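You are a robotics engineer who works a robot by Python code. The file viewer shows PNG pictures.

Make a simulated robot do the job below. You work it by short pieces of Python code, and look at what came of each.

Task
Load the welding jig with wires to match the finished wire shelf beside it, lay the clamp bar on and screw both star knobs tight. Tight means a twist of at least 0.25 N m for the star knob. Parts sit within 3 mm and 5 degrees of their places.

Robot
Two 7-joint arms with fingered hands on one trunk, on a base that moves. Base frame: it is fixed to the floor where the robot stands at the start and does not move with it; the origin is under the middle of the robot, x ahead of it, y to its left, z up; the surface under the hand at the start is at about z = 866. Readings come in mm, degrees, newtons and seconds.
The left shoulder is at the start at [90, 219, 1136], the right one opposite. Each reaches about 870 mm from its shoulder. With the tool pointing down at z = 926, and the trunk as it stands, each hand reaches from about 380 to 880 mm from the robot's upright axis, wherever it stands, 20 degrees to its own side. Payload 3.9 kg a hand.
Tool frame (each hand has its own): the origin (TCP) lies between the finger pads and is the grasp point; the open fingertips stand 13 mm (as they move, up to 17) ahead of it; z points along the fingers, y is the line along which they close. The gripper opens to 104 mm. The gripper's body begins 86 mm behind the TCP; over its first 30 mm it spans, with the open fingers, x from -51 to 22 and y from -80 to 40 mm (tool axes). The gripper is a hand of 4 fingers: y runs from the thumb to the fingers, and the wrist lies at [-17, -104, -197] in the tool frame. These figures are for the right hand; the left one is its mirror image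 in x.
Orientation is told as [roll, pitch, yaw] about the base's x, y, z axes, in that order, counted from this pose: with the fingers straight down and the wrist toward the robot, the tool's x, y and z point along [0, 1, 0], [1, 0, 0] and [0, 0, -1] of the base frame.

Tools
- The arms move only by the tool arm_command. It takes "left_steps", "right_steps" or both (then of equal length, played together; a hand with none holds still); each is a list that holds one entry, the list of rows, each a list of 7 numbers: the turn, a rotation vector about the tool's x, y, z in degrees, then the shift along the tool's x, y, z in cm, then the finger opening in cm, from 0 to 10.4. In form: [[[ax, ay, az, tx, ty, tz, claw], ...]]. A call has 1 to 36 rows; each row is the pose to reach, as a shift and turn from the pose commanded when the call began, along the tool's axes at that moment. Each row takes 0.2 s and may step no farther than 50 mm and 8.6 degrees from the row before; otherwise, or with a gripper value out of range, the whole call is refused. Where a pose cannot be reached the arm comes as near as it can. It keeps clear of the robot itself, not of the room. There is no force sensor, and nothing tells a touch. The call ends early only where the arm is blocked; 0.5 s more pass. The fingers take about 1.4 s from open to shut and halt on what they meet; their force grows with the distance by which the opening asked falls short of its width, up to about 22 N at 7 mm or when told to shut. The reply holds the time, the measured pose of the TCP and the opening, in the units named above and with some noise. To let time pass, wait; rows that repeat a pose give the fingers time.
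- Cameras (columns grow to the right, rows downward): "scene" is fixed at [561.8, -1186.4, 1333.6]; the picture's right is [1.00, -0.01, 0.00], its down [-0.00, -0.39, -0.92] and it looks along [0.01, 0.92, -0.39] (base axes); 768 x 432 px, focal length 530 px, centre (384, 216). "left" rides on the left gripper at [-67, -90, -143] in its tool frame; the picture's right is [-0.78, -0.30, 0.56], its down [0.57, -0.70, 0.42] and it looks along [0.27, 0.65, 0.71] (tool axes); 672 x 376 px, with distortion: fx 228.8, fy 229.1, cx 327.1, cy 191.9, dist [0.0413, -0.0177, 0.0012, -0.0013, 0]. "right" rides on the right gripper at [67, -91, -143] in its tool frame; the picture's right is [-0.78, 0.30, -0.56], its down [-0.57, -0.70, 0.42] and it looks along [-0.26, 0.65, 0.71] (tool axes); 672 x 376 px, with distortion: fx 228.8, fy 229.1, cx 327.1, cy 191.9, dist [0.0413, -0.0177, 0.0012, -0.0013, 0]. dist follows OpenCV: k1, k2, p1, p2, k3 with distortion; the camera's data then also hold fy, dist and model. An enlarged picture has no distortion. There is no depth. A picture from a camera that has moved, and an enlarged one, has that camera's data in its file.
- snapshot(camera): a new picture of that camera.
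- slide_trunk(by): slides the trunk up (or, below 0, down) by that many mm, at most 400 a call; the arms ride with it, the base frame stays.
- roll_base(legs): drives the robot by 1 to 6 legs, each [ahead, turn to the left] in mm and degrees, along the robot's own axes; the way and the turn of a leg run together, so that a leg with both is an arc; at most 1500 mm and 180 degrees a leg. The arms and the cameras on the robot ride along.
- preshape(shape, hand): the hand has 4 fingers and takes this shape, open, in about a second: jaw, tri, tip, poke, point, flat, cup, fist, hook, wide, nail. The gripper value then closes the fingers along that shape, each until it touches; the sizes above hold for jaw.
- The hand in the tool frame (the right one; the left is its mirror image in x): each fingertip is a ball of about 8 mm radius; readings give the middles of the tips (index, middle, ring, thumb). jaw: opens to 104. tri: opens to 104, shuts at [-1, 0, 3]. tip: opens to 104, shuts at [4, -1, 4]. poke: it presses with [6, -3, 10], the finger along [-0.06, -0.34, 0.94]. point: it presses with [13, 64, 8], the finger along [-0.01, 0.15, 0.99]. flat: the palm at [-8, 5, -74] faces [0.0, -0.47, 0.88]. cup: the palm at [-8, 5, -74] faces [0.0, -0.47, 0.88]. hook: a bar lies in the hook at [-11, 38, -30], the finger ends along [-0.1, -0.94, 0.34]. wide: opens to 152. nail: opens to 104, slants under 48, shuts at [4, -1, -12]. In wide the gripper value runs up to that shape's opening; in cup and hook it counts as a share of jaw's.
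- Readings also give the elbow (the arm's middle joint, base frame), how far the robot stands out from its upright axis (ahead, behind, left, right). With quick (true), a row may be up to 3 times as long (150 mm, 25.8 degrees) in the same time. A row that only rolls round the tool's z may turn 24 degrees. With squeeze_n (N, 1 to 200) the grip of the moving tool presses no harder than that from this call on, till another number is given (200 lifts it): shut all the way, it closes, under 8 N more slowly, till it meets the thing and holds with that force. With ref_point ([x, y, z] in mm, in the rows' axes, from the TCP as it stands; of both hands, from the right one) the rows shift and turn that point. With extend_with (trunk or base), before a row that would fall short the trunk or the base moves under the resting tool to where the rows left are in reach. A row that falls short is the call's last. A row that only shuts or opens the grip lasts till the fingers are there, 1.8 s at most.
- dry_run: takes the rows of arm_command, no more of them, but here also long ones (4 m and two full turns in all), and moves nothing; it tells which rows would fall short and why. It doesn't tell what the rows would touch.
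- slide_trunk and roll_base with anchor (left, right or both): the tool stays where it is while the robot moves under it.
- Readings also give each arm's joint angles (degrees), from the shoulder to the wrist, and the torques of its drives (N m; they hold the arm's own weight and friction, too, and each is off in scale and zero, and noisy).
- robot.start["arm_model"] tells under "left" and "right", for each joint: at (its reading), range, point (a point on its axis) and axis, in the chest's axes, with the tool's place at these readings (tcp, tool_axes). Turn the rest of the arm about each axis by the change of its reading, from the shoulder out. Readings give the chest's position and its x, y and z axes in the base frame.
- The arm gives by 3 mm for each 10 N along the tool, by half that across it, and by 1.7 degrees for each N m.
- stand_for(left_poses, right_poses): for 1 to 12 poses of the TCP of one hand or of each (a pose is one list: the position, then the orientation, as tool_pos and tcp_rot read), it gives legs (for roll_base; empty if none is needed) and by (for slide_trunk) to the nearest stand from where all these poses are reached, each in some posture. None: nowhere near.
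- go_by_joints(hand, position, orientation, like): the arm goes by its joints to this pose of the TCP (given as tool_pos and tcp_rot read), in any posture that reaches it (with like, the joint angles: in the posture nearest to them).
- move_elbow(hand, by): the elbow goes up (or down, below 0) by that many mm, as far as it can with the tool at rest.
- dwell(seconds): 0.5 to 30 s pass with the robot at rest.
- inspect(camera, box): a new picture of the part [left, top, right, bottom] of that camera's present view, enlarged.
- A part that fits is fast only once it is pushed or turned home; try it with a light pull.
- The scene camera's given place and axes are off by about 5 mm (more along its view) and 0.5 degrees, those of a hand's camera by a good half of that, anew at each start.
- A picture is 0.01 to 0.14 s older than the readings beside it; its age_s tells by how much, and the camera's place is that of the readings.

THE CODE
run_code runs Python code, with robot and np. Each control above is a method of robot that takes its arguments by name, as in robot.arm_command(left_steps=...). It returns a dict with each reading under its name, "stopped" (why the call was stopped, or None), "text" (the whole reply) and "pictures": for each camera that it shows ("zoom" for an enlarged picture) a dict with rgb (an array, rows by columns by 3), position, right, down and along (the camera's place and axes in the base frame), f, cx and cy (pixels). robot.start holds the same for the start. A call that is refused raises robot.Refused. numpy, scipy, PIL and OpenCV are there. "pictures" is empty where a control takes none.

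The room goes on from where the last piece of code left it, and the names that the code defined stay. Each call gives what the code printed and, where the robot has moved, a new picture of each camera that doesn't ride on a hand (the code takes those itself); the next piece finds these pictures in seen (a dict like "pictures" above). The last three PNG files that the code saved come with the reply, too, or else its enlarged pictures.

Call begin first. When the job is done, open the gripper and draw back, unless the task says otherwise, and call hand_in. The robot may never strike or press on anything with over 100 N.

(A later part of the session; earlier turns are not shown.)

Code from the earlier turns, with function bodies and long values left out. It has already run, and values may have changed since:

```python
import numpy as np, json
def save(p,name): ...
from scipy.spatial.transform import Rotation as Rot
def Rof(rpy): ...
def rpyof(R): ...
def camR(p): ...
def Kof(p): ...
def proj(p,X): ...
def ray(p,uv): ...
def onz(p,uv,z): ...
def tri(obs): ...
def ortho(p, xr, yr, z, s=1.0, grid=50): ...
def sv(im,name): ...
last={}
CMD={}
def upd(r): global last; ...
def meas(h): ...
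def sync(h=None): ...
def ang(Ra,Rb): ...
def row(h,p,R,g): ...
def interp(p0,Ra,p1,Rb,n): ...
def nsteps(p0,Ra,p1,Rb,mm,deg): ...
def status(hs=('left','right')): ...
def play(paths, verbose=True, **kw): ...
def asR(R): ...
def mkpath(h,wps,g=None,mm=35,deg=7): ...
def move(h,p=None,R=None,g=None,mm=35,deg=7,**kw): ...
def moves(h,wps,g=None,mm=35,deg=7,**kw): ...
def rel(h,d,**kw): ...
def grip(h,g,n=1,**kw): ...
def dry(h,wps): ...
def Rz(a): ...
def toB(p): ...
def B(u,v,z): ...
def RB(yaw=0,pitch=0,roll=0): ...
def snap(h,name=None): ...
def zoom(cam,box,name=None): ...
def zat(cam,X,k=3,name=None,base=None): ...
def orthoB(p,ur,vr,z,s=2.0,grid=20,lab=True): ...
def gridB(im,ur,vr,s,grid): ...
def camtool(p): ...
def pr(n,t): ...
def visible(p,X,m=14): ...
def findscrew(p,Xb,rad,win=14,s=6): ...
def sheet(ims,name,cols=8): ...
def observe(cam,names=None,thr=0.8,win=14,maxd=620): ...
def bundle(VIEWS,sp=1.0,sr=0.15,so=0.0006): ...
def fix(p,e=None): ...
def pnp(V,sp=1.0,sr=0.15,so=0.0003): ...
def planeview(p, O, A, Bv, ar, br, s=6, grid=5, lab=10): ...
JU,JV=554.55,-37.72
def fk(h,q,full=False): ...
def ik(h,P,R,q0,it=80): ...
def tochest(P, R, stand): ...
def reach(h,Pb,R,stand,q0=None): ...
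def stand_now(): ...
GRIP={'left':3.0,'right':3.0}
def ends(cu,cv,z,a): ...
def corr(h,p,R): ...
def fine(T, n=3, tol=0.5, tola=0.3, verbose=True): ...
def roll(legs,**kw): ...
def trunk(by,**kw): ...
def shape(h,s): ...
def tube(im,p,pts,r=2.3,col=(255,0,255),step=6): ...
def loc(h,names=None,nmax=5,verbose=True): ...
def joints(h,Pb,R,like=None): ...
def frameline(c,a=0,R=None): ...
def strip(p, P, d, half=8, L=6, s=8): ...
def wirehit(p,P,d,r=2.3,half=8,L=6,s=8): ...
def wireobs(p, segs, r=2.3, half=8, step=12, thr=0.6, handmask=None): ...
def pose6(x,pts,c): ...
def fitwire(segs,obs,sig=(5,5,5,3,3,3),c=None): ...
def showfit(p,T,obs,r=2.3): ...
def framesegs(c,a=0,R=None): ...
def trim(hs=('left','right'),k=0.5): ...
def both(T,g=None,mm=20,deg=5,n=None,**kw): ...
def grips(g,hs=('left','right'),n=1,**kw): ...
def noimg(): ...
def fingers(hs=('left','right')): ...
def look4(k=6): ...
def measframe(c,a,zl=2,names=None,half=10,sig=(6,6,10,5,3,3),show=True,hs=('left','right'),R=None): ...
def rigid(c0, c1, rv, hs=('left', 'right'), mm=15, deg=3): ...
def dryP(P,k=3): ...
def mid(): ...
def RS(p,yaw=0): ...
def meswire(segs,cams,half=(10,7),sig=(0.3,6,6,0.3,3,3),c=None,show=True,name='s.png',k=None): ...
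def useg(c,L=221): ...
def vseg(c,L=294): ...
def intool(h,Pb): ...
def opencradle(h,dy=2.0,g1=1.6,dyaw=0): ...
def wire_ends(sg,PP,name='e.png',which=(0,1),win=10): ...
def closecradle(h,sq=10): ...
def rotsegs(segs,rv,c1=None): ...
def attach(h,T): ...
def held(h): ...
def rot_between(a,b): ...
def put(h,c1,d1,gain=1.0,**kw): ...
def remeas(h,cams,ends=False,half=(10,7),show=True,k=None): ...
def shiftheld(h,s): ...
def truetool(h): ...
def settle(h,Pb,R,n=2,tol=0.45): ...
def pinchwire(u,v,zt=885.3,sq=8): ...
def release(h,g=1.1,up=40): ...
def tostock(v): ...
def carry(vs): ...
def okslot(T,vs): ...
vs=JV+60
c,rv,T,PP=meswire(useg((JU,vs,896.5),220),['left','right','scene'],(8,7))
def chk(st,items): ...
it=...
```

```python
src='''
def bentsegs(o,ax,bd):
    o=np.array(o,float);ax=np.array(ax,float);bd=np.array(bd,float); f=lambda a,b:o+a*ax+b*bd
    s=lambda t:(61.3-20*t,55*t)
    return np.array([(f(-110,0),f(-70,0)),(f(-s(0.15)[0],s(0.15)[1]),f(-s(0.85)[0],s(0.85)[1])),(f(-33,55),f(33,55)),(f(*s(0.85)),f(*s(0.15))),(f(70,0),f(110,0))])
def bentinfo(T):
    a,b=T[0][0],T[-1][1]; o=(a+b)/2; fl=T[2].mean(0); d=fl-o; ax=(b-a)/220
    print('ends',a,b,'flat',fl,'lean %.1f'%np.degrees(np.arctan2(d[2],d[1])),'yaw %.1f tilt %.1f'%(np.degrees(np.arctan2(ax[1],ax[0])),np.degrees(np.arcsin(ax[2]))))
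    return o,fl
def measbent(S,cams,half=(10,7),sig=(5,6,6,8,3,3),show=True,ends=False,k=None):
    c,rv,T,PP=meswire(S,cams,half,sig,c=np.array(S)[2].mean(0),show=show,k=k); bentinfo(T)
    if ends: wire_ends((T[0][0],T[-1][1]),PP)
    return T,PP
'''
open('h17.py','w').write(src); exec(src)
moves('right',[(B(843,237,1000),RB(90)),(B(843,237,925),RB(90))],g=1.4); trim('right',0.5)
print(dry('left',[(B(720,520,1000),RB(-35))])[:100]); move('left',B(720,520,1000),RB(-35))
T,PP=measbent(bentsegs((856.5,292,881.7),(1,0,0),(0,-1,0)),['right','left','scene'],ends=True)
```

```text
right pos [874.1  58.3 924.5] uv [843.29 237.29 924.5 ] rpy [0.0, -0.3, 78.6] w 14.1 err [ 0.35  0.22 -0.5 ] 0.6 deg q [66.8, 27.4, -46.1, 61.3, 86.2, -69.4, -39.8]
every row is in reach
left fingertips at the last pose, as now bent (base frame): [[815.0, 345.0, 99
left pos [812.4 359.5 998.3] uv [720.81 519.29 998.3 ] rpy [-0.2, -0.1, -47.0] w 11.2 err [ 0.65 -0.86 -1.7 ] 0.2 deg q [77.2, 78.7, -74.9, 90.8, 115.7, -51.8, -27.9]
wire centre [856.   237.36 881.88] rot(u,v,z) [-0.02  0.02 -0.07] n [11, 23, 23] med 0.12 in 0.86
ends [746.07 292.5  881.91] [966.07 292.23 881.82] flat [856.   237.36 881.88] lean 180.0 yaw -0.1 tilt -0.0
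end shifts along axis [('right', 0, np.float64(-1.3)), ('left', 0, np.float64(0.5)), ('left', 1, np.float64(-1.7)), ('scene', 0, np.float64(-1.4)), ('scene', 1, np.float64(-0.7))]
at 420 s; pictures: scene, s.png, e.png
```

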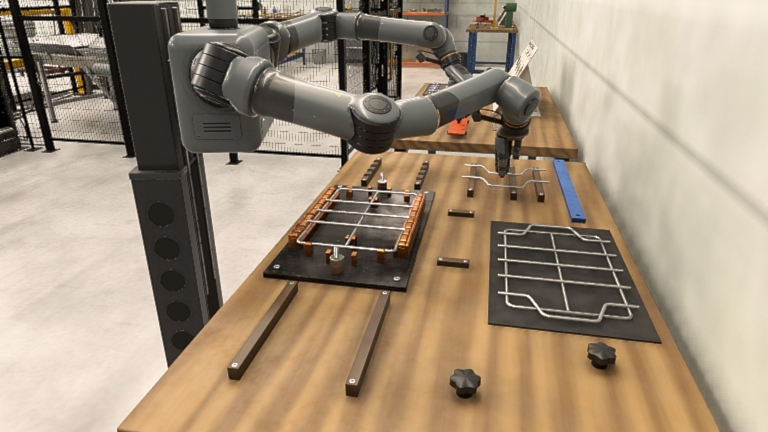

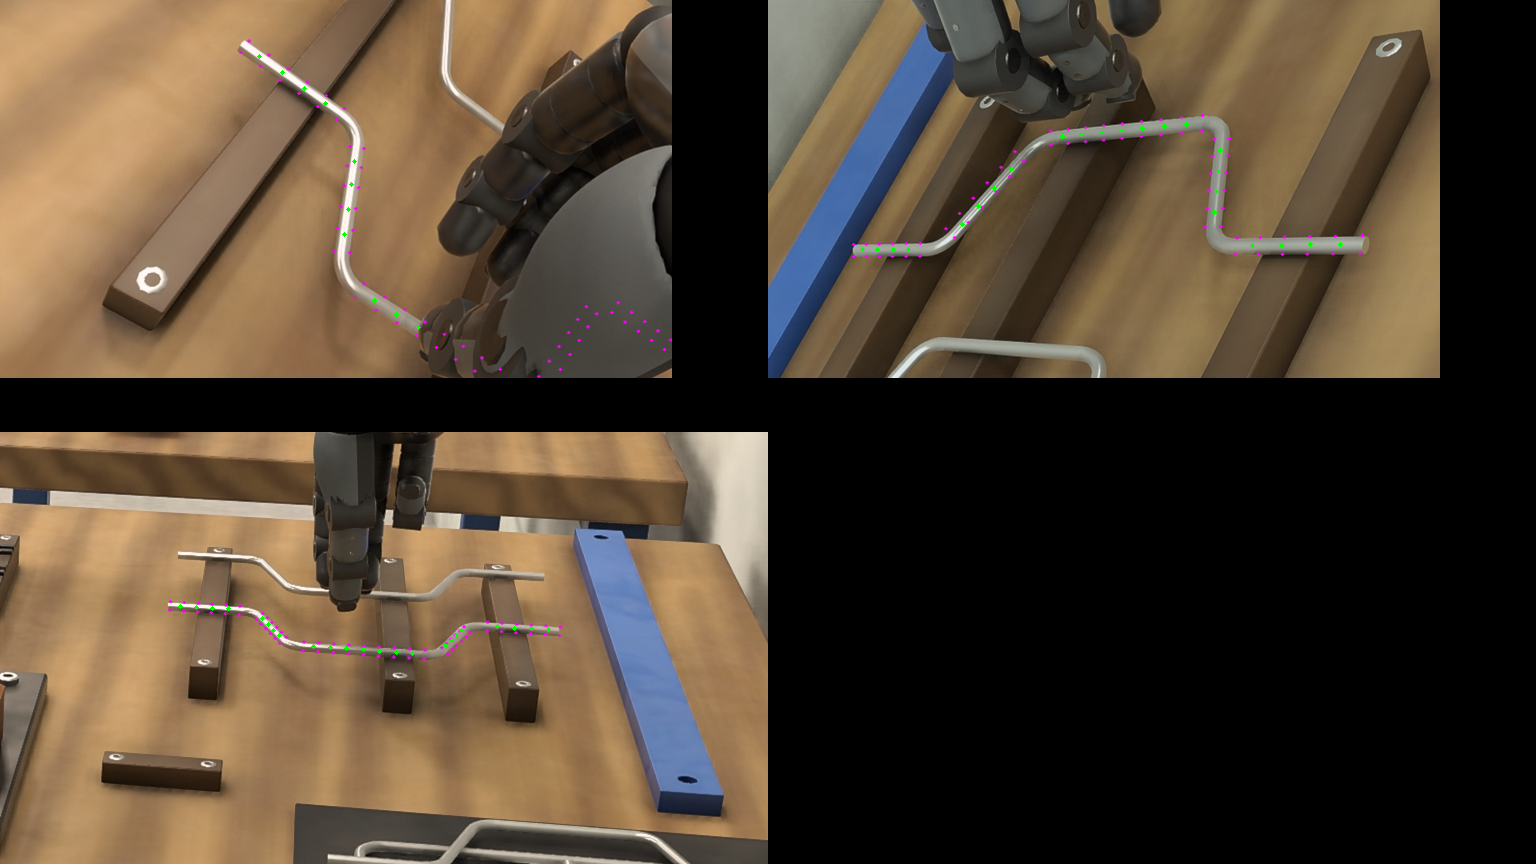

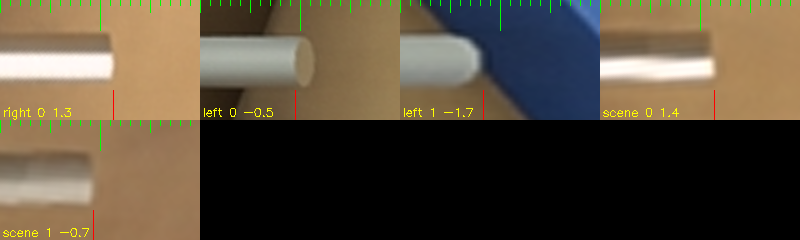

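```python
s=open('h17.py').read().replace('61.3-20*t','60-20*t'); open('h17.py','w').write(s); exec(s)
h='right'
move(h,B(842.5,237.4,900),RB(90),mm=12,verbose=False); trim(h,0.5)
move(h,B(842.5,237.4,884.6),RB(90),mm=6)
grip(h,0.9,n=2,verbose=False); grip(h,0.0,n=3,squeeze_n=8); fingers([h])
rel(h,B(-11.2,0,0.3),mm=3)
grip(h,1.4,n=3,verbose=False)
move(h,B(842.5,237.4,900),RB(90),mm=8); trim(h,0.4)
T,PP=measbent(bentsegs((844,292,881.7),(1,0,0),(0,-1,0)),['right','left','scene'],ends=True,half=(12,8,7))
```

```text
right pos [871.4  59.  884.6] uv [840.51 237.42 884.6 ] rpy [0.1, 0.3, 78.0] w 14.1 err [-1.95  0.43  0.  ] 0.3 deg q [64.7, 25.9, -48.6, 59.3, 85.6, -65.8, -41.3]
right pos [871.5  58.8 884.6] uv [840.65 237.24 884.6 ] rpy [0.1, 0.3, 78.0] w 0.8 err [-1.85  0.23  0.  ] 0.3 deg q [64.7, 25.9, -48.6, 59.4, 85.6, -65.7, -41.3]
right 0.8 [[7.3, 8.9, 4.0], [-10.4, 8.5, 3.6], [-29.5, -7.6, -59.3], [-0.5, -8.8, 2.7]]
right pos [862.1  61.2 885.1] uv [830.95 237.65 885.1 ] rpy [0.1, -0.1, 78.0] w 0.8 err [-0.29  0.32  0.2 ] 0.2 deg q [62.7, 27.7, -48.6, 64.4, 84.7, -65.2, -38.7]
right pos [872.4  58.9 901.4] uv [841.51 237.53 901.4 ] rpy [0.1, -0.1, 78.0] w 13.3 err [-0.95  0.33  1.4 ] 0.2 deg q [65.3, 26.6, -47.6, 60.6, 85.8, -66.9, -40.4]
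wire centre [843.8  237.78 881.73] rot(u,v,z) [ 0.15  0.06 -3.39] n [11, 19, 22] med 0.12 in 0.98
ends [737.25 299.2  881.99] [956.87 286.18 881.75] flat [843.8  237.78 881.73] lean -179.9 yaw -3.4 tilt -0.1
end shifts along axis [('right', 0, np.float64(-0.1)), ('left', 0, np.float64(1.7)), ('left', 1, np.float64(7.2)), ('scene', 0, np.float64(-0.0)), ('scene', 1, np.float64(0.5))]
at 429 s; pictures: scene, s.png, e.png
```

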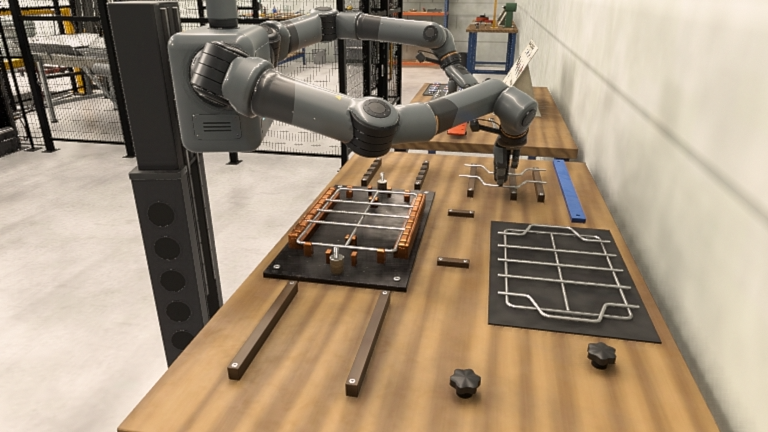

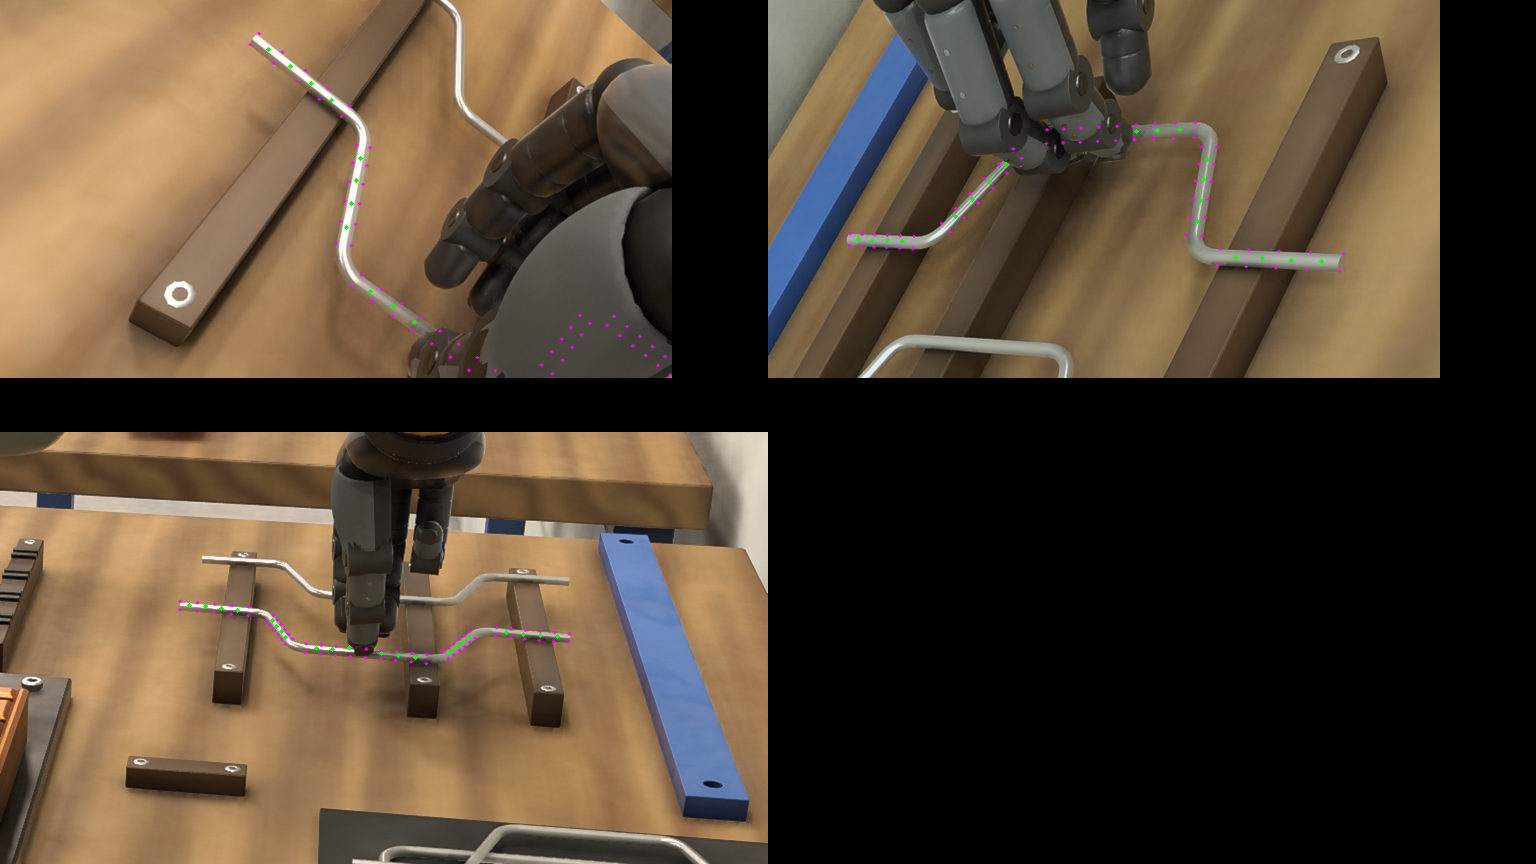

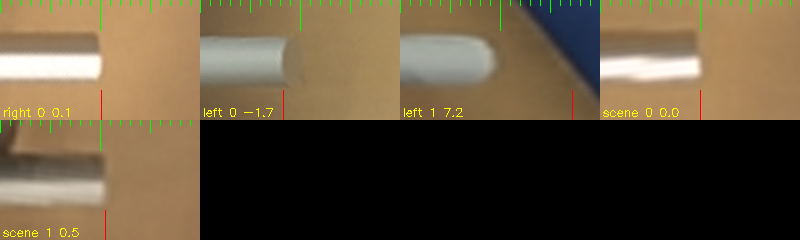

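```python
def closecradle(h,sq=10,dyaw=0):
    p0,Ra=CMD[h]
    return play({h:[(p0-Ra[:,1]*dv,Rz(dyaw*f)@Ra,g) for g,dv,f in ((0.9,0,0),(0,0.7,0.2),(0,1.5,0.6),(0,2,1),(0,2,1))]},squeeze_n=sq)
move(h,B(842.8,237.4,878),RB(86.6),mm=6)
closecradle(h,10,-4); fingers([h])
T,PP=measbent(bentsegs((846.5,292.5,881.7),(0.998,-0.059,0),(-0.059,-0.994,0.09)),['right','left','scene'],half=(12,8,7),show=False); print(intool(h,T[2].mean(0)))
o,fl=bentinfo(T); p0,Ra=CMD[h]; ax=(T[-1][1]-T[0][0])/220
a0=np.degrees(np.arcsin((fl[2]-o[2])/55))
P=[]
for a in np.linspace(a0,50,9)[1:]:
    q=o+Rot.from_rotvec(-ax*np.radians(a-a0)).apply(fl-o); P.append((p0+B(*(q-fl)),Ra,0.0))
print(q); play({h:P})
S=pose6(np.r_[0,0,0,-ax*(50-a0)],T.reshape(-1,3),o).reshape(T.shape)
T,PP=measbent(S,['right','left','scene'],half=(12,8,7)); print(intool(h,T[2].mean(0)))
```

```text
right pos [873.4  58.6 879. ] uv [842.55 237.44 879.  ] rpy [0.3, 0.0, 74.8] w 13.4 err [-0.24  0.09  1.  ] 0.3 deg q [63.3, 26.1, -48.5, 60.8, 83.5, -63.8, -37.7]
right pos [873.   57.  877.2] uv [842.48 235.79 877.2 ] rpy [0.2, -0.1, 70.7] w 0.0 err [-0.11  0.42 -0.8 ] 0.2 deg q [61.8, 27.6, -49.1, 64.4, 80.7, -61.9, -31.7]
right 0.0 [[7.2, 4.1, 2.7], [-11.3, 3.9, 1.9], [-29.5, -7.6, -58.1], [0.0, -5.0, 1.3]]
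wire centre [844.05 239.   885.79] rot(u,v,z) [ 1.02 -0.06  0.43] n [11, 17, 21] med 0.12 in 1.00
ends [737.06 299.44 881.81] [956.71 288.12 881.81] flat [844.05 239.   885.79] lean 175.8 yaw -2.9 tilt 0.0
[-1.11  3.4  -8.58]
ends [737.06 299.44 881.81] [956.71 288.12 881.81] flat [844.05 239.   885.79] lean 175.8 yaw -2.9 tilt 0.0
[845.05 258.47 923.93]
right pos [877.7  74.2 915.5] uv [843.54 253.59 915.5 ] rpy [0.3, -0.1, 70.9] w 0.0 err [-0.41 -1.22 -0.64] 0.4 deg q [65.8, 26.3, -48.2, 63.4, 80.8, -64.7, -29.3]
wire centre [844.76 258.01 925.32] rot(u,v,z) [-2.83 -0.1   2.81] n [11, 17, 13] med 0.12 in 0.93
ends [735.02 291.5  881.17] [954.96 290.99 881.86] flat [844.76 258.01 925.32] lean 127.2 yaw -0.1 tilt 0.2
[-0.61  4.55 -9.82]
at 434 s; pictures: scene, s.png
```

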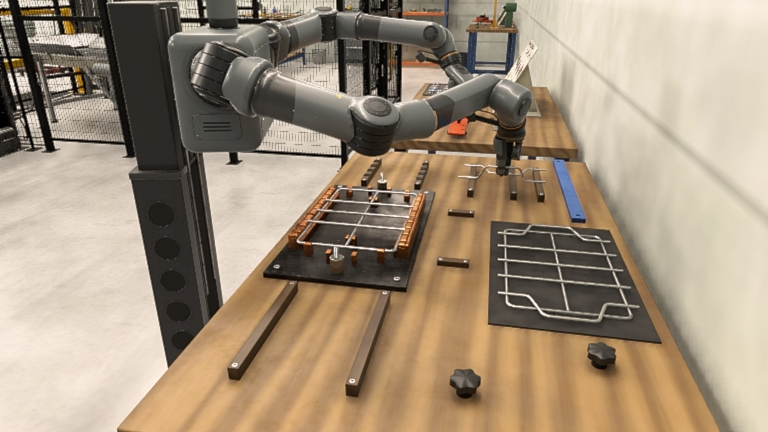

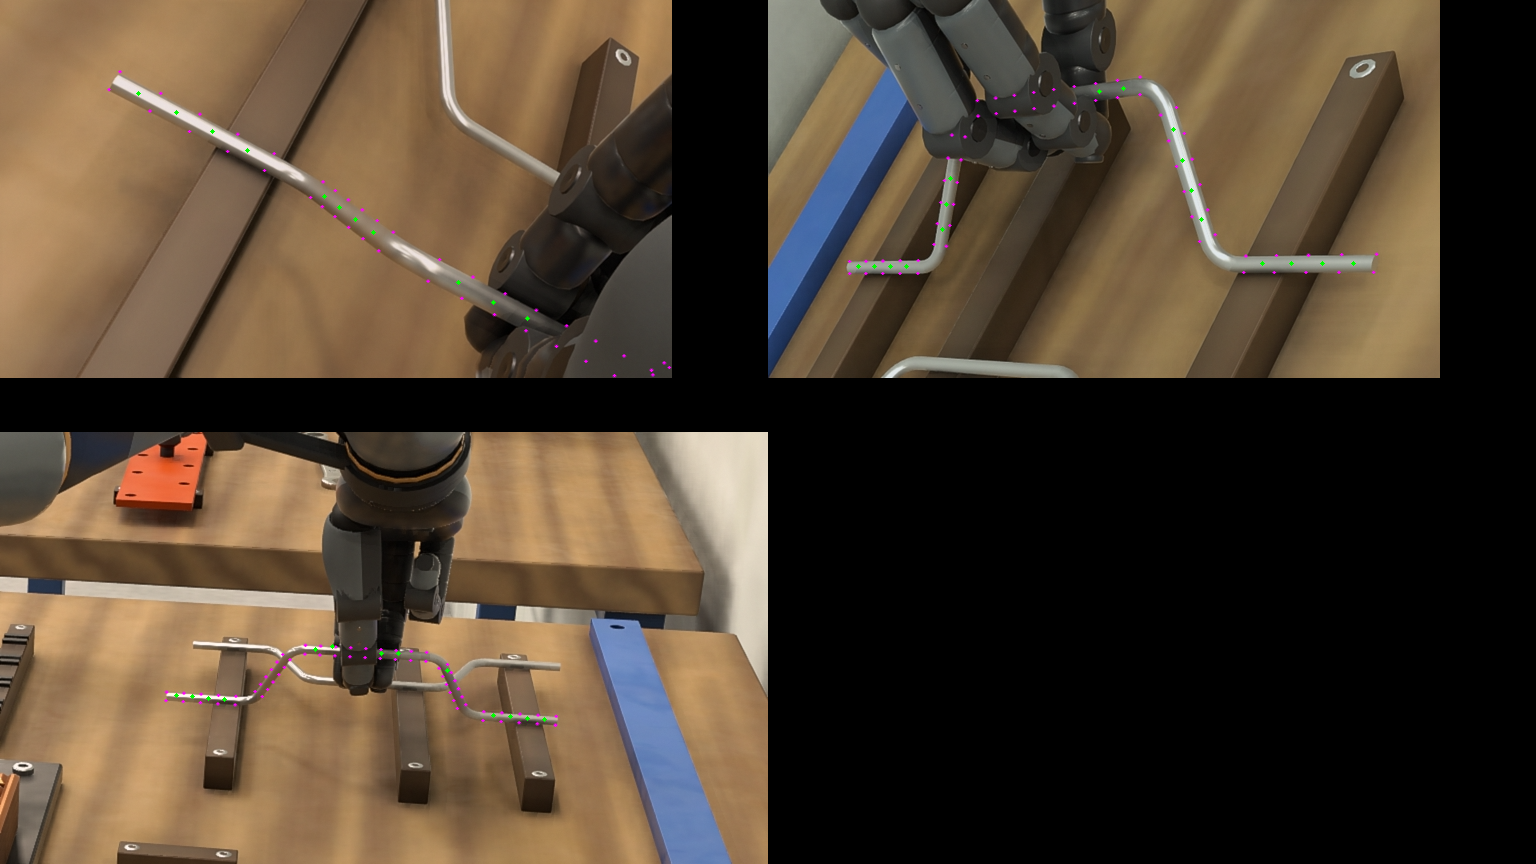

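```python
def lean(T):
    o=(T[0][0]+T[-1][1])/2; d=T[2].mean(0)-o; return np.degrees(np.arctan2(d[2],d[1]))
def arc(h,T,l1,step=6,dz=0,tilt=0,o1=None):
    o=(T[0][0]+T[-1][1])/2; fl=T[2].mean(0); ax=(T[-1][1]-T[0][0])/220; p0,Ra=CMD[h]; l0=lean(T)
    n=max(2,int(np.ceil(abs(l1-l0)/step))); P=[]; o1=o if o1 is None else np.array(o1,float)
    for i in range(1,n+1):
        f=i/n; q=o+(o1-o)*f+Rot.from_rotvec(ax*np.radians((l1-l0)*f)).apply(fl-o)+[0,0,dz*min(1,2*f)]
        Rt=Rot.from_rotvec(B(*ax)*np.radians(tilt*f)).as_matrix()
        P.append((B(*q)+Rt@(p0-B(*fl)),Rt@Ra,GRIP[h]))
    play({h:P})
    return pose6(np.r_[o1-o,ax*(l1-l0)],T.reshape(-1,3),o).reshape(T.shape)
S=arc(h,T,90)
rel(h,[0,0,8],mm=2.5); upd(robot.dwell(seconds=2))
T,PP=measbent(S+[0,0,8],['right','left','scene'],half=(14,8,7),ends=True); print(intool(h,T[2].mean(0)))
```

```text
right pos [885.1 107.6 927.2] uv [843.89 287.8  927.2 ] rpy [0.3, -0.2, 70.9] w 0.0 err [ 0.1  -0.32 -0.12] 0.4 deg q [70.2, 20.7, -48.6, 55.9, 80.6, -64.5, -29.7]
right pos [885.2 107.1 935.8] uv [844.09 287.33 935.8 ] rpy [0.4, 0.0, 70.8] w 0.0 err [ 0.2  -0.82  0.48] 0.4 deg q [71.7, 22.1, -50.2, 57.0, 82.6, -64.5, -28.6]
wire centre [845.61 291.4  944.68] rot(u,v,z) [-0.08  1.68  2.08] n [7, 17, 21] med 0.13 in 0.89
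ends [734.32 287.58 892.59] [954.06 295.04 886.84] flat [845.61 291.4  944.68] lean 89.9 yaw 1.9 tilt -1.5
end shifts along axis [('right', 0, np.float64(-0.1)), ('left', 0, np.float64(1.4)), ('left', 1, np.float64(3.4)), ('scene', 0, np.float64(-0.2)), ('scene', 1, np.float64(0.5))]
[-0.83  4.01 -9.17]
at 439 s; pictures: scene, s.png, e.png
```

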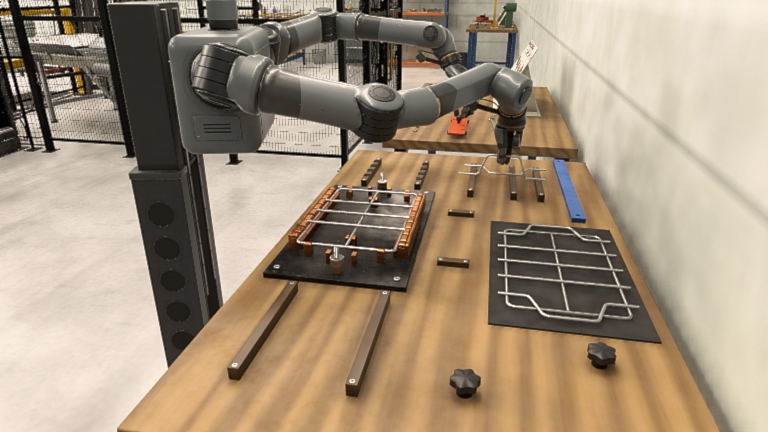

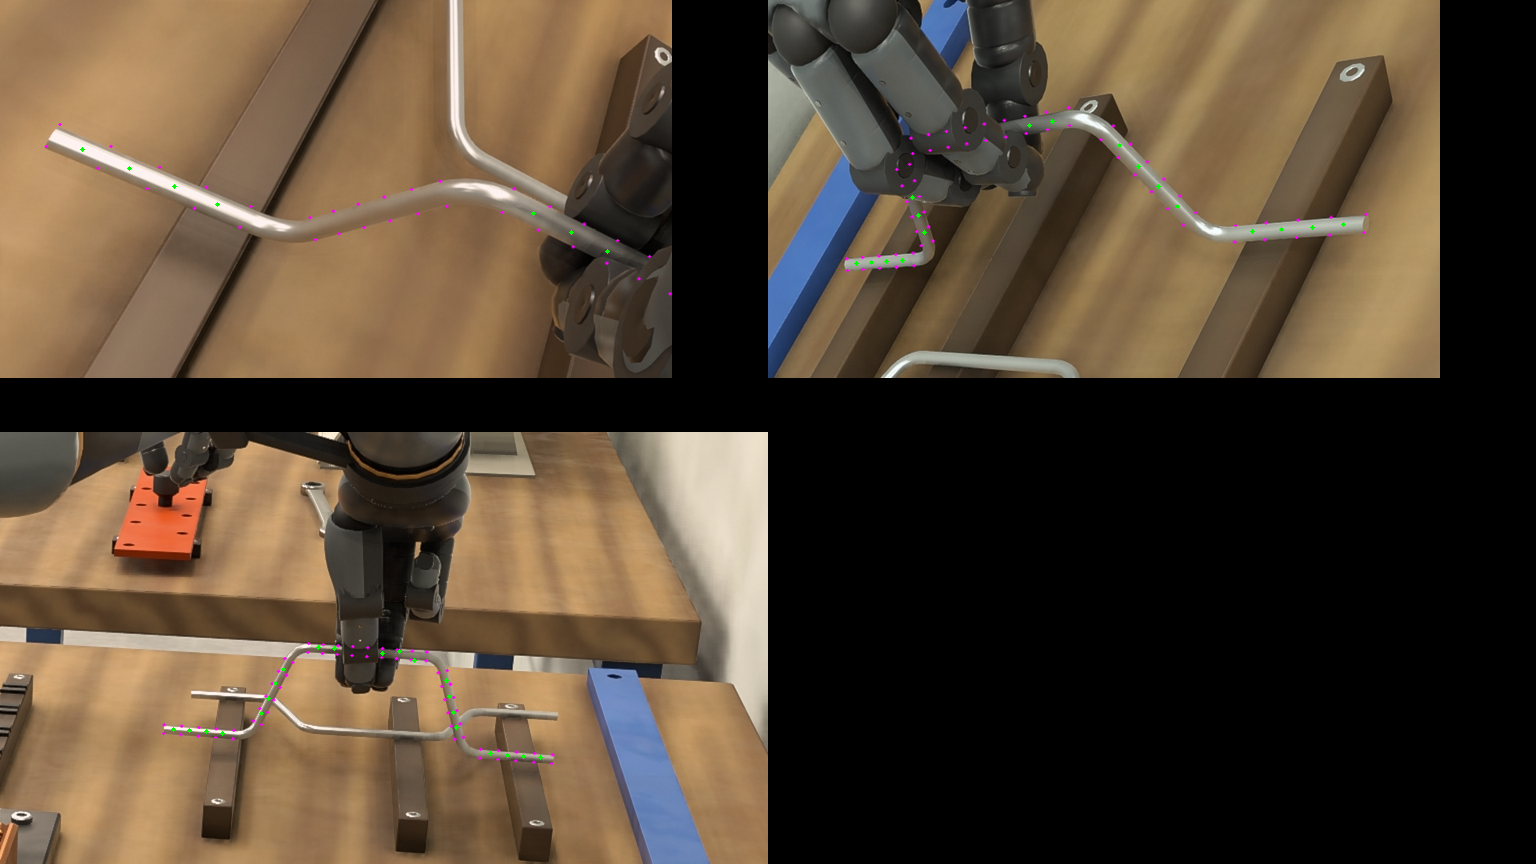

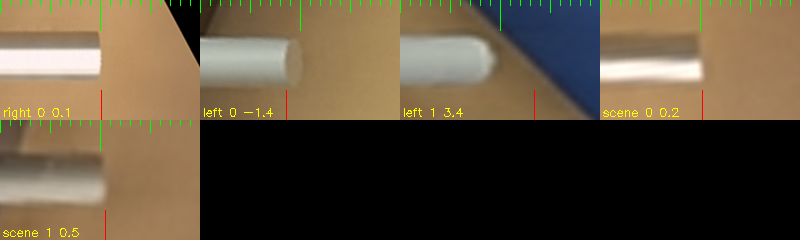

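```python
attach(h,T)
rel(h,[0,0,52],mm=10)
fl=held(h)[2].mean(0)
P=rigid(fl,[710,130,fl[2]],[0,0,12],hs=[h],mm=15,deg=3); n=len(P[h])
P['left']=[(a,b,GRIP['left']) for a,b in interp(*CMD['left'],*RS((520,260,1030),-40),n)]
t=dryP(P); print(t[:60])
if t.startswith('every'):
    play(P); roll([[0,-14.5],[-140,0]]); status(); print(bentinfo(held(h)))
    fl=held(h)[2].mean(0); ax=held(h)[-1][1]-held(h)[0][0]; yw=np.degrees(np.arctan2(ax[1],ax[0]))
    P=rigid(fl,[JU,JV-120,fl[2]],[0,0,-yw],hs=[h],mm=15,deg=3); n=len(P[h])
    P['left']=[(a,b,GRIP['left']) for a,b in interp(*CMD['left'],B(500,110,1010),RB(-50),n)]
    print(dryP(P)[:60])
```

```text
right pos [884.6 107.1 986.4] uv [843.5  287.21 986.4 ] rpy [0.3, -0.2, 70.9] w 0.0 err [-0.4  -0.82 -0.92] 0.4 deg q [75.2, 23.5, -48.0, 58.4, 83.3, -68.8, -26.3]
every row is in reach
left fingertips at the last pose, as n
right pos [719.4 -23.2 987.7] uv [708.72 125.64 987.7 ] rpy [0.3, 0.1, 82.6] w 0.0 err [-0.27 -0.69  0.38] 0.3 deg q [48.2, 57.6, -36.2, 113.4, 93.2, -73.4, -23.2]
left pos [ 688.5  329.8 1030.8] uv [ 605.7   464.68 1030.8 ] rpy [0.1, -0.1, -37.3] w 11.2 err [-0.18  0.69  0.8 ] 0.1 deg q [76.8, 103.4, -74.4, 128.5, 102.4, -43.9, 1.8]
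stand [  26.93   79.77    0.3  1174.9 ]
left pos [ 606.   221.4 1029. ] uv [ 547.32  341.6  1029.  ] rpy [-0.1, 0.1, -51.7] w 11.2 err [0. 0. 0.] 0.0 deg q [76.7, 103.4, -74.3, 128.4, 102.5, -44.0, 1.7]
right pos [ 547.7 -128.2  986.8] uv [562.36 -12.51 986.8 ] rpy [0.0, 0.0, 68.0] w 0.0 err [0. 0. 0.] 0.0 deg q [48.1, 57.7, -36.1, 113.6, 92.8, -73.1, -23.2]
ends [453.05  -7.86 944.06] [672.9  -10.77 938.31] flat [564.4   -9.29 996.16] lean 90.0 yaw -0.8 tilt -1.5
(array([562.98,  -9.32, 941.19]), array([564.4 ,  -9.29, 996.16]))
every row is in reach
left fingertips at the last pose, as n
at 447 s; pictures: scene
```

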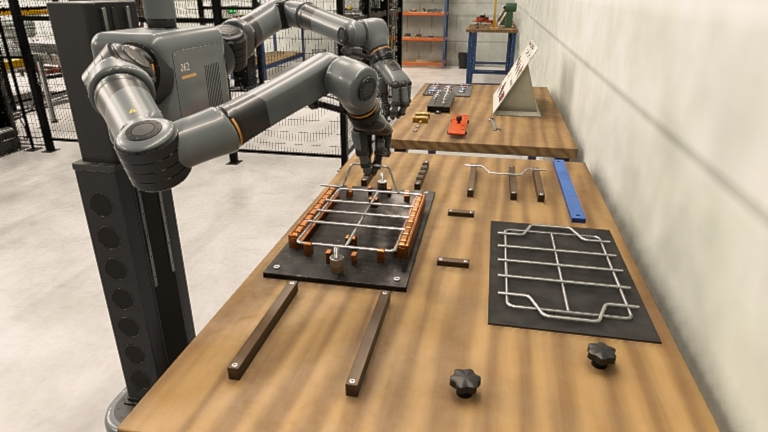

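```python
play(P); vs=JV-120
rel(h,[0,0,-24],mm=6); upd(robot.dwell(seconds=2))
T,PP=measbent(held(h),['right','left','scene'],half=(14,8,7),ends=True); attach(h,T); print(intool(h,T[2].mean(0)))
```

```text
right pos [ 505.5 -270.9  986.8] uv [ 550.5  -160.84  986.8 ] rpy [-0.2, -0.2, 68.5] w 0.0 err [-1.99  0.54  0.  ] 0.4 deg q [33.4, 73.0, -20.8, 110.3, 107.8, -77.3, -43.0]
left pos [ 509.9    4.9 1010.9] uv [ 497.93  109.94 1010.9 ] rpy [0.2, 0.1, -62.1] w 11.2 err [-2.04  0.37  0.9 ] 0.3 deg q [79.9, 73.1, -75.2, 136.7, 71.0, -50.8, 39.3]
right pos [ 506.1 -270.7  963. ] uv [ 551.04 -160.52  963.  ] rpy [-0.1, -0.2, 68.5] w 0.0 err [-1.39  0.74  0.2 ] 0.3 deg q [32.1, 72.4, -23.0, 110.0, 106.3, -74.9, -44.6]
wire centre [ 553.83 -157.61  972.97] rot(u,v,z) [-0.22 -0.12 -1.11] n [10, 15, 17] med 0.21 in 0.86
ends [ 442.6  -155.7   920.63] [ 662.44 -159.99  915.36] flat [ 553.83 -157.61  972.97] lean 89.8 yaw -1.1 tilt -1.4
end shifts along axis [('right', 0, np.float64(-0.3)), ('left', 0, np.float64(-0.2)), ('left', 1, np.float64(0.8)), ('scene', 0, np.float64(-0.0)), ('scene', 1, np.float64(0.0))]
[-2.43  3.32 -9.65]
at 454 s; pictures: scene, s.png, e.png
```

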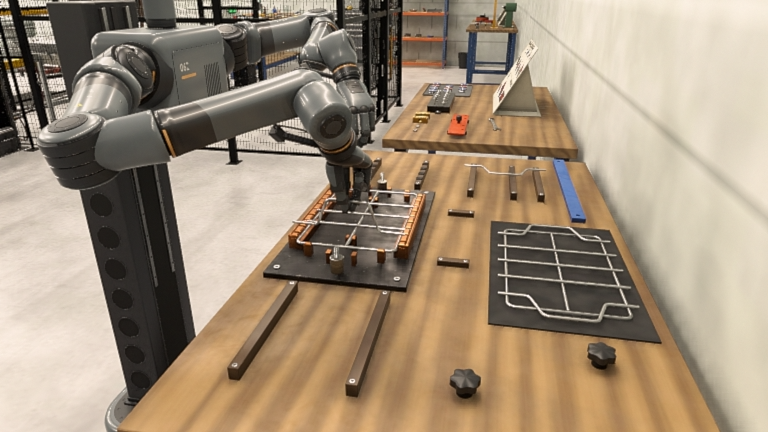

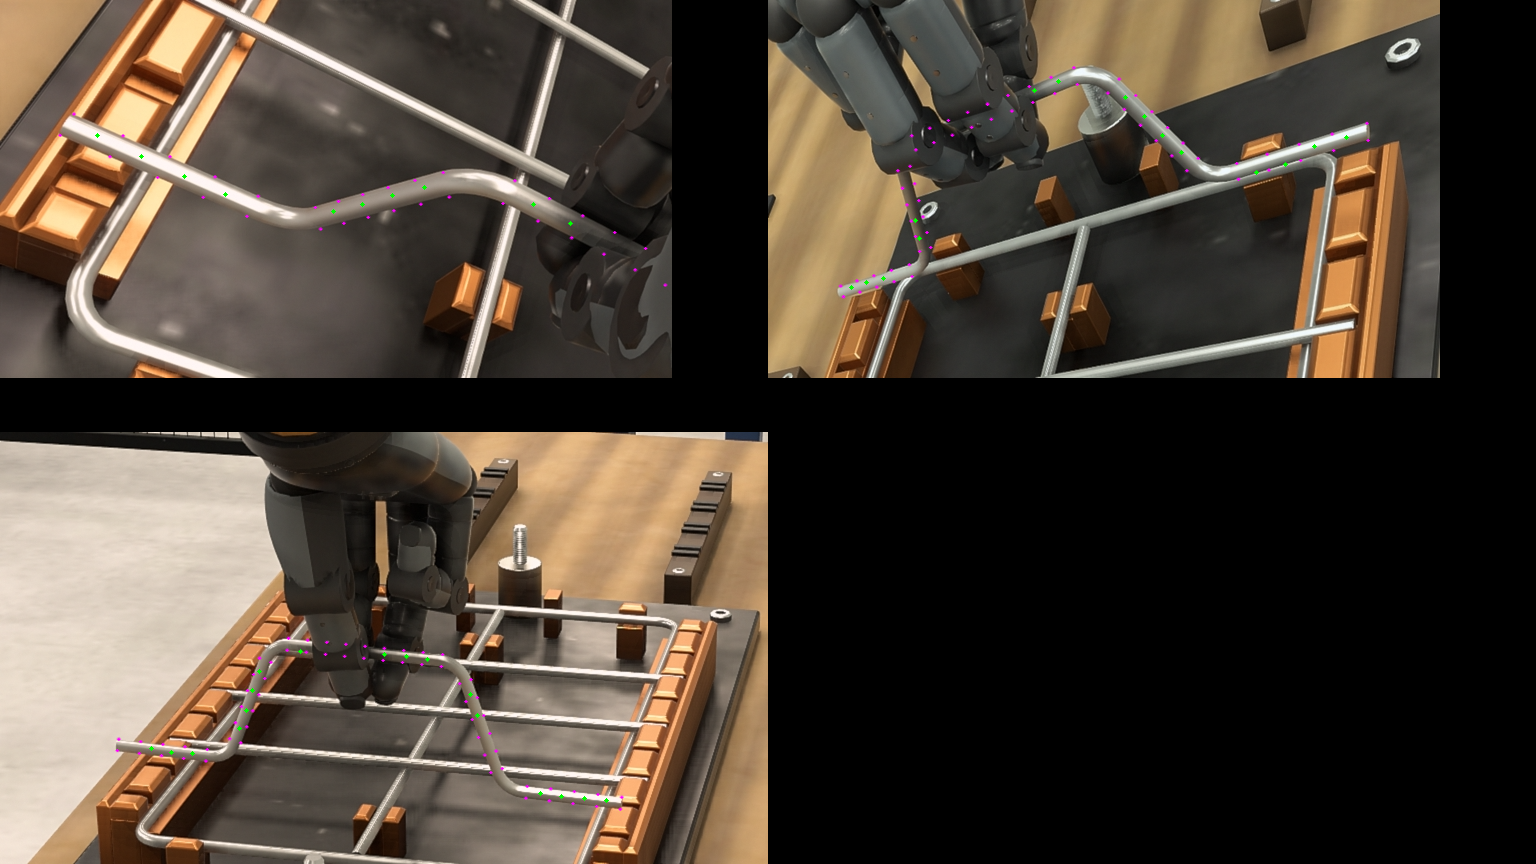

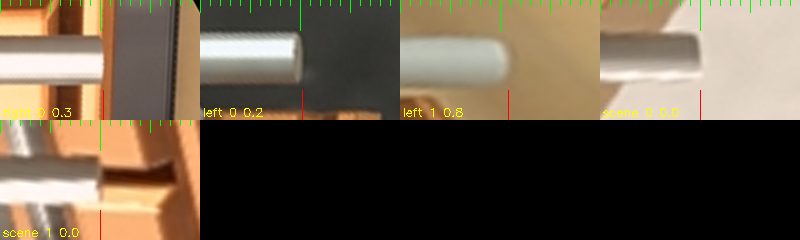

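```python
put(h,[JU,vs,907],[1,0,0],mm=3,deg=0.7); upd(robot.dwell(seconds=1.5))
T,PP=measbent(held(h),['right','left','scene'],half=(9,7),ends=True); attach(h,T); print(intool(h,T[2].mean(0)))
```

```text
right pos [ 507.  -270.7  953.2] uv [ 551.92 -160.34  953.2 ] rpy [-1.5, -0.2, 70.1] w 0.0 err [-1.5   0.84  1.41] 0.3 deg q [31.0, 71.9, -23.3, 110.0, 105.3, -74.0, -47.2]
wire centre [ 554.61 -157.37  961.74] rot(u,v,z) [-0.13  0.29  0.33] n [10, 19, 16] med 0.12 in 0.84
ends [ 444.38 -158.36  907.31] [ 664.32 -157.11  906.2 ] flat [ 554.61 -157.37  961.74] lean 89.6 yaw 0.3 tilt -0.3
end shifts along axis [('right', 0, np.float64(-0.3)), ('left', 0, np.float64(0.2)), ('left', 1, np.float64(0.6)), ('scene', 0, np.float64(-6.5)), ('scene', 1, np.float64(0.1))]
[-2.47  3.34 -8.37]
at 457 s; pictures: scene, s.png, e.png
```

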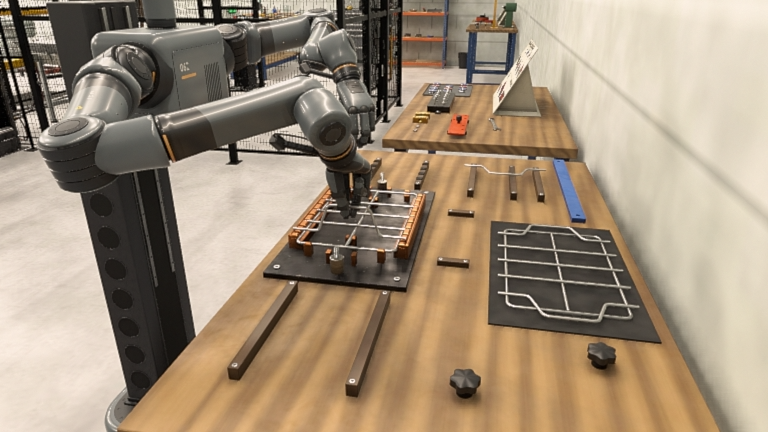

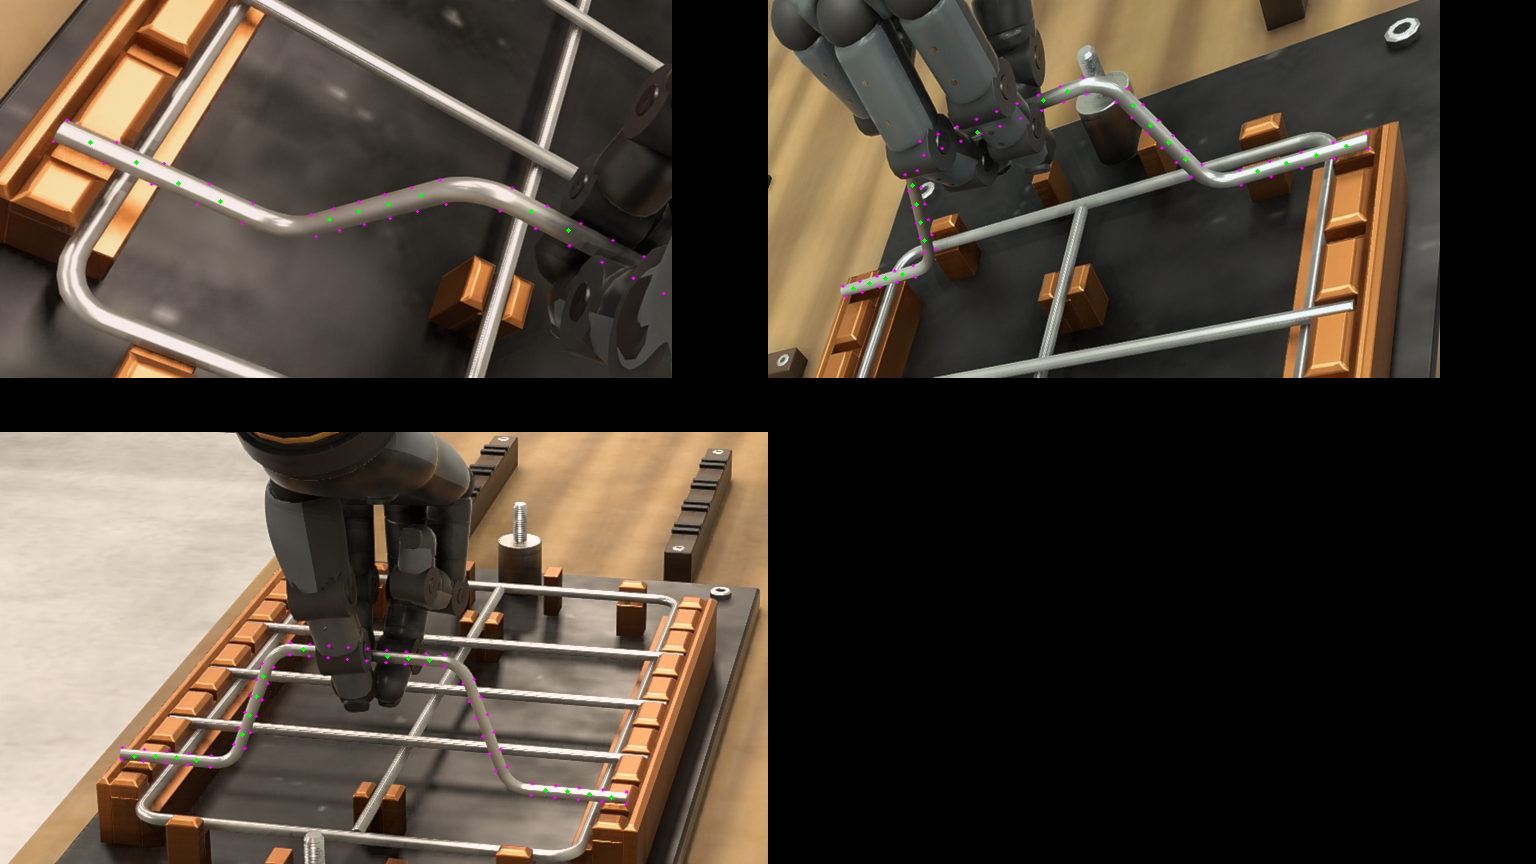

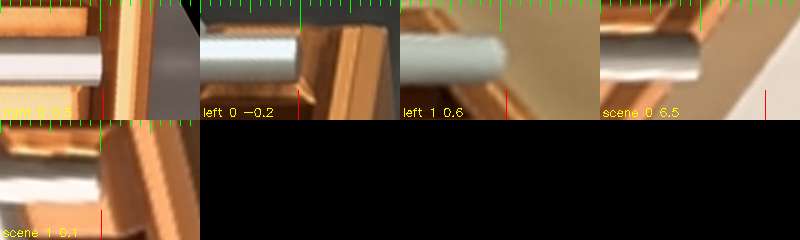

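```python
put(h,[JU,vs+0.2,896],[1,0,0],mm=2,deg=0.7)
T,PP=measbent(held(h),['right','left','scene'],half=(9,7),show=False); attach(h,T); print(intool(h,T[2].mean(0)))
if max(T[0][0][2],T[-1][1][2])<898.3:
    S=arc(h,T,130,step=5,dz=-1.0,tilt=-8)
    T,PP=measbent(S,['right','left','scene'],half=(9,7)); attach(h,T); print(intool(h,T[2].mean(0)))
```

```text
right pos [ 508.4 -269.2  941.8] uv [ 552.98 -158.58  941.8 ] rpy [-1.7, -0.3, 69.6] w 0.0 err [-0.11  2.12  0.77] 0.1 deg q [30.0, 71.5, -23.7, 110.3, 104.3, -72.7, -47.4]
wire centre [ 554.24 -156.64  951.83] rot(u,v,z) [-1.36  0.04 -0.45] n [9, 18, 14] med 0.22 in 0.76
ends [ 444.24 -157.45  896.92] [ 664.18 -159.18  896.81] flat [ 554.24 -156.64  951.83] lean 88.3 yaw -0.5 tilt -0.0
[-1.25  2.15 -9.99]
right pos [ 499.6 -307.6  928.4] uv [ 552.29 -197.97  928.4 ] rpy [-2.9, 7.8, 69.5] w 0.0 err [-0.67  1.29  0.54] 0.2 deg q [30.5, 73.7, -26.1, 109.7, 99.3, -75.3, -48.2]
wire centre [ 553.71 -194.75  937.82] rot(u,v,z) [ 1.84 -0.01  0.24] n [10, 16, 14] med 0.13 in 0.90
ends [ 443.86 -157.68  896.91] [ 663.8  -158.48  896.78] flat [ 553.71 -194.75  937.82] lean 131.8 yaw -0.2 tilt -0.0
[-1.41  2.09 -9.74]
at 461 s; pictures: scene, s.png
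```

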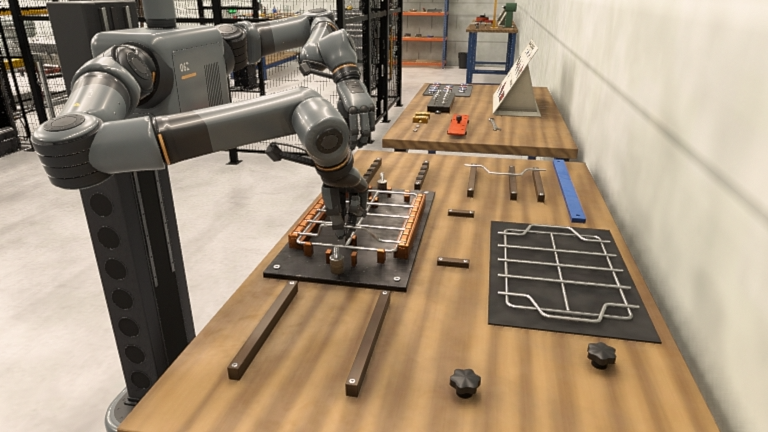

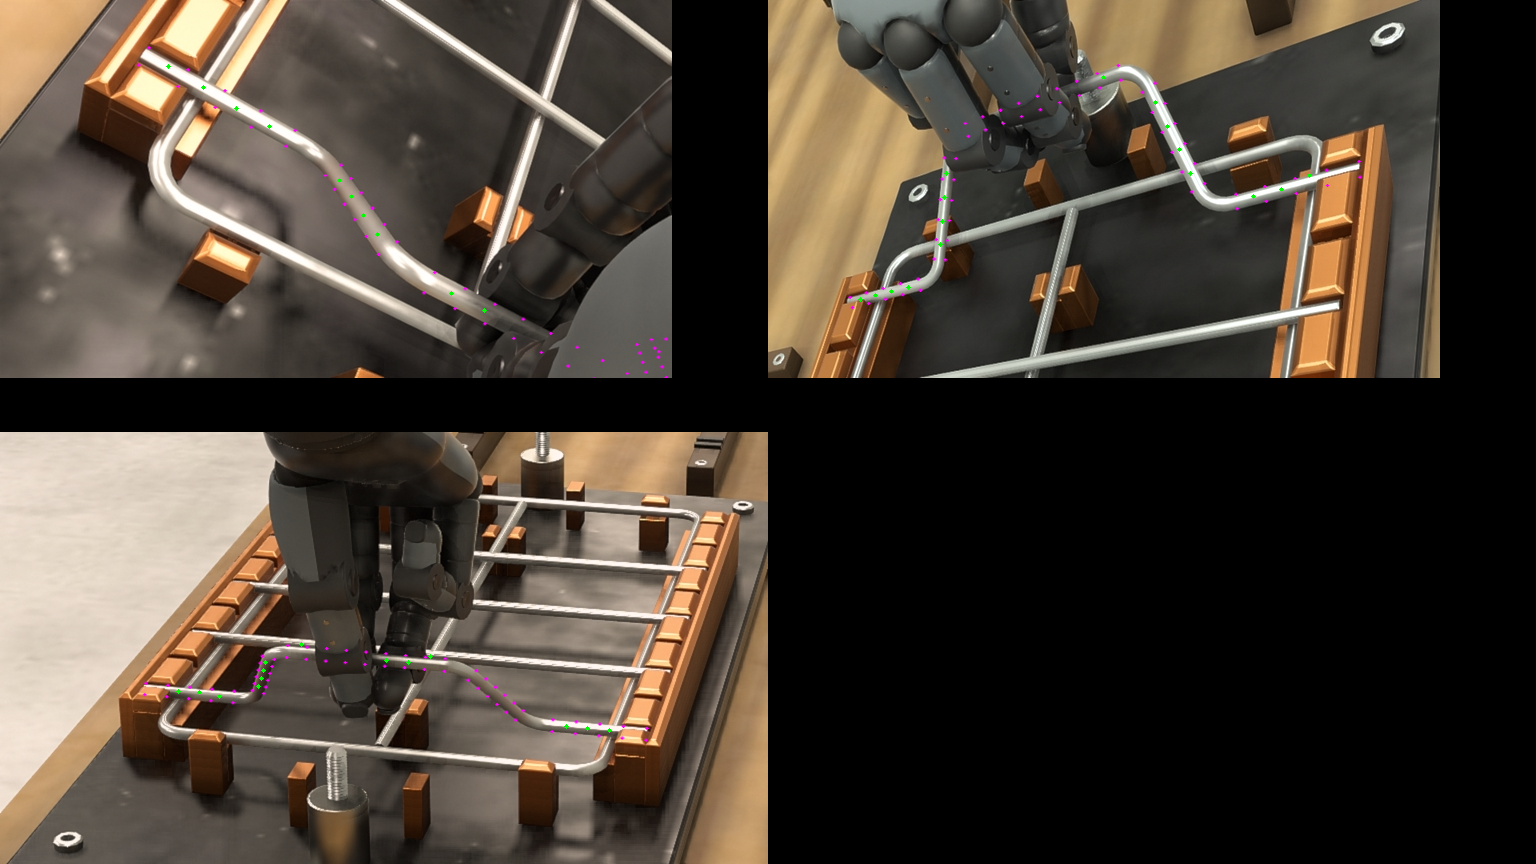

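```python
S=arc(h,T,157.5,step=4,dz=0,tilt=-7)
T,PP=measbent(S,['right','left','scene'],half=(9,7)); attach(h,T); print(intool(h,T[2].mean(0)), toB(meas(h)[0])-[JU,JV,0])
```

```text
right pos [ 496.2 -324.5  909.1] uv [ 552.45 -215.21  909.1 ] rpy [-4.1, 14.3, 69.3] w 0.0 err [-0.85 -0.64  0.56] 0.4 deg q [31.2, 73.7, -30.0, 110.6, 92.4, -75.8, -46.6]
wire centre [ 553.6  -208.82  917.59] rot(u,v,z) [ 0.45 -0.05  0.05] n [11, 17, 14] med 0.15 in 0.95
ends [ 443.78 -157.55  896.92] [ 663.73 -158.16  896.96] flat [ 553.6  -208.82  917.59] lean 157.9 yaw -0.2 tilt 0.0
[-0.86  4.19 -9.79] [  -2.1  -177.49  909.1 ]
at 463 s; pictures: scene, s.png
```

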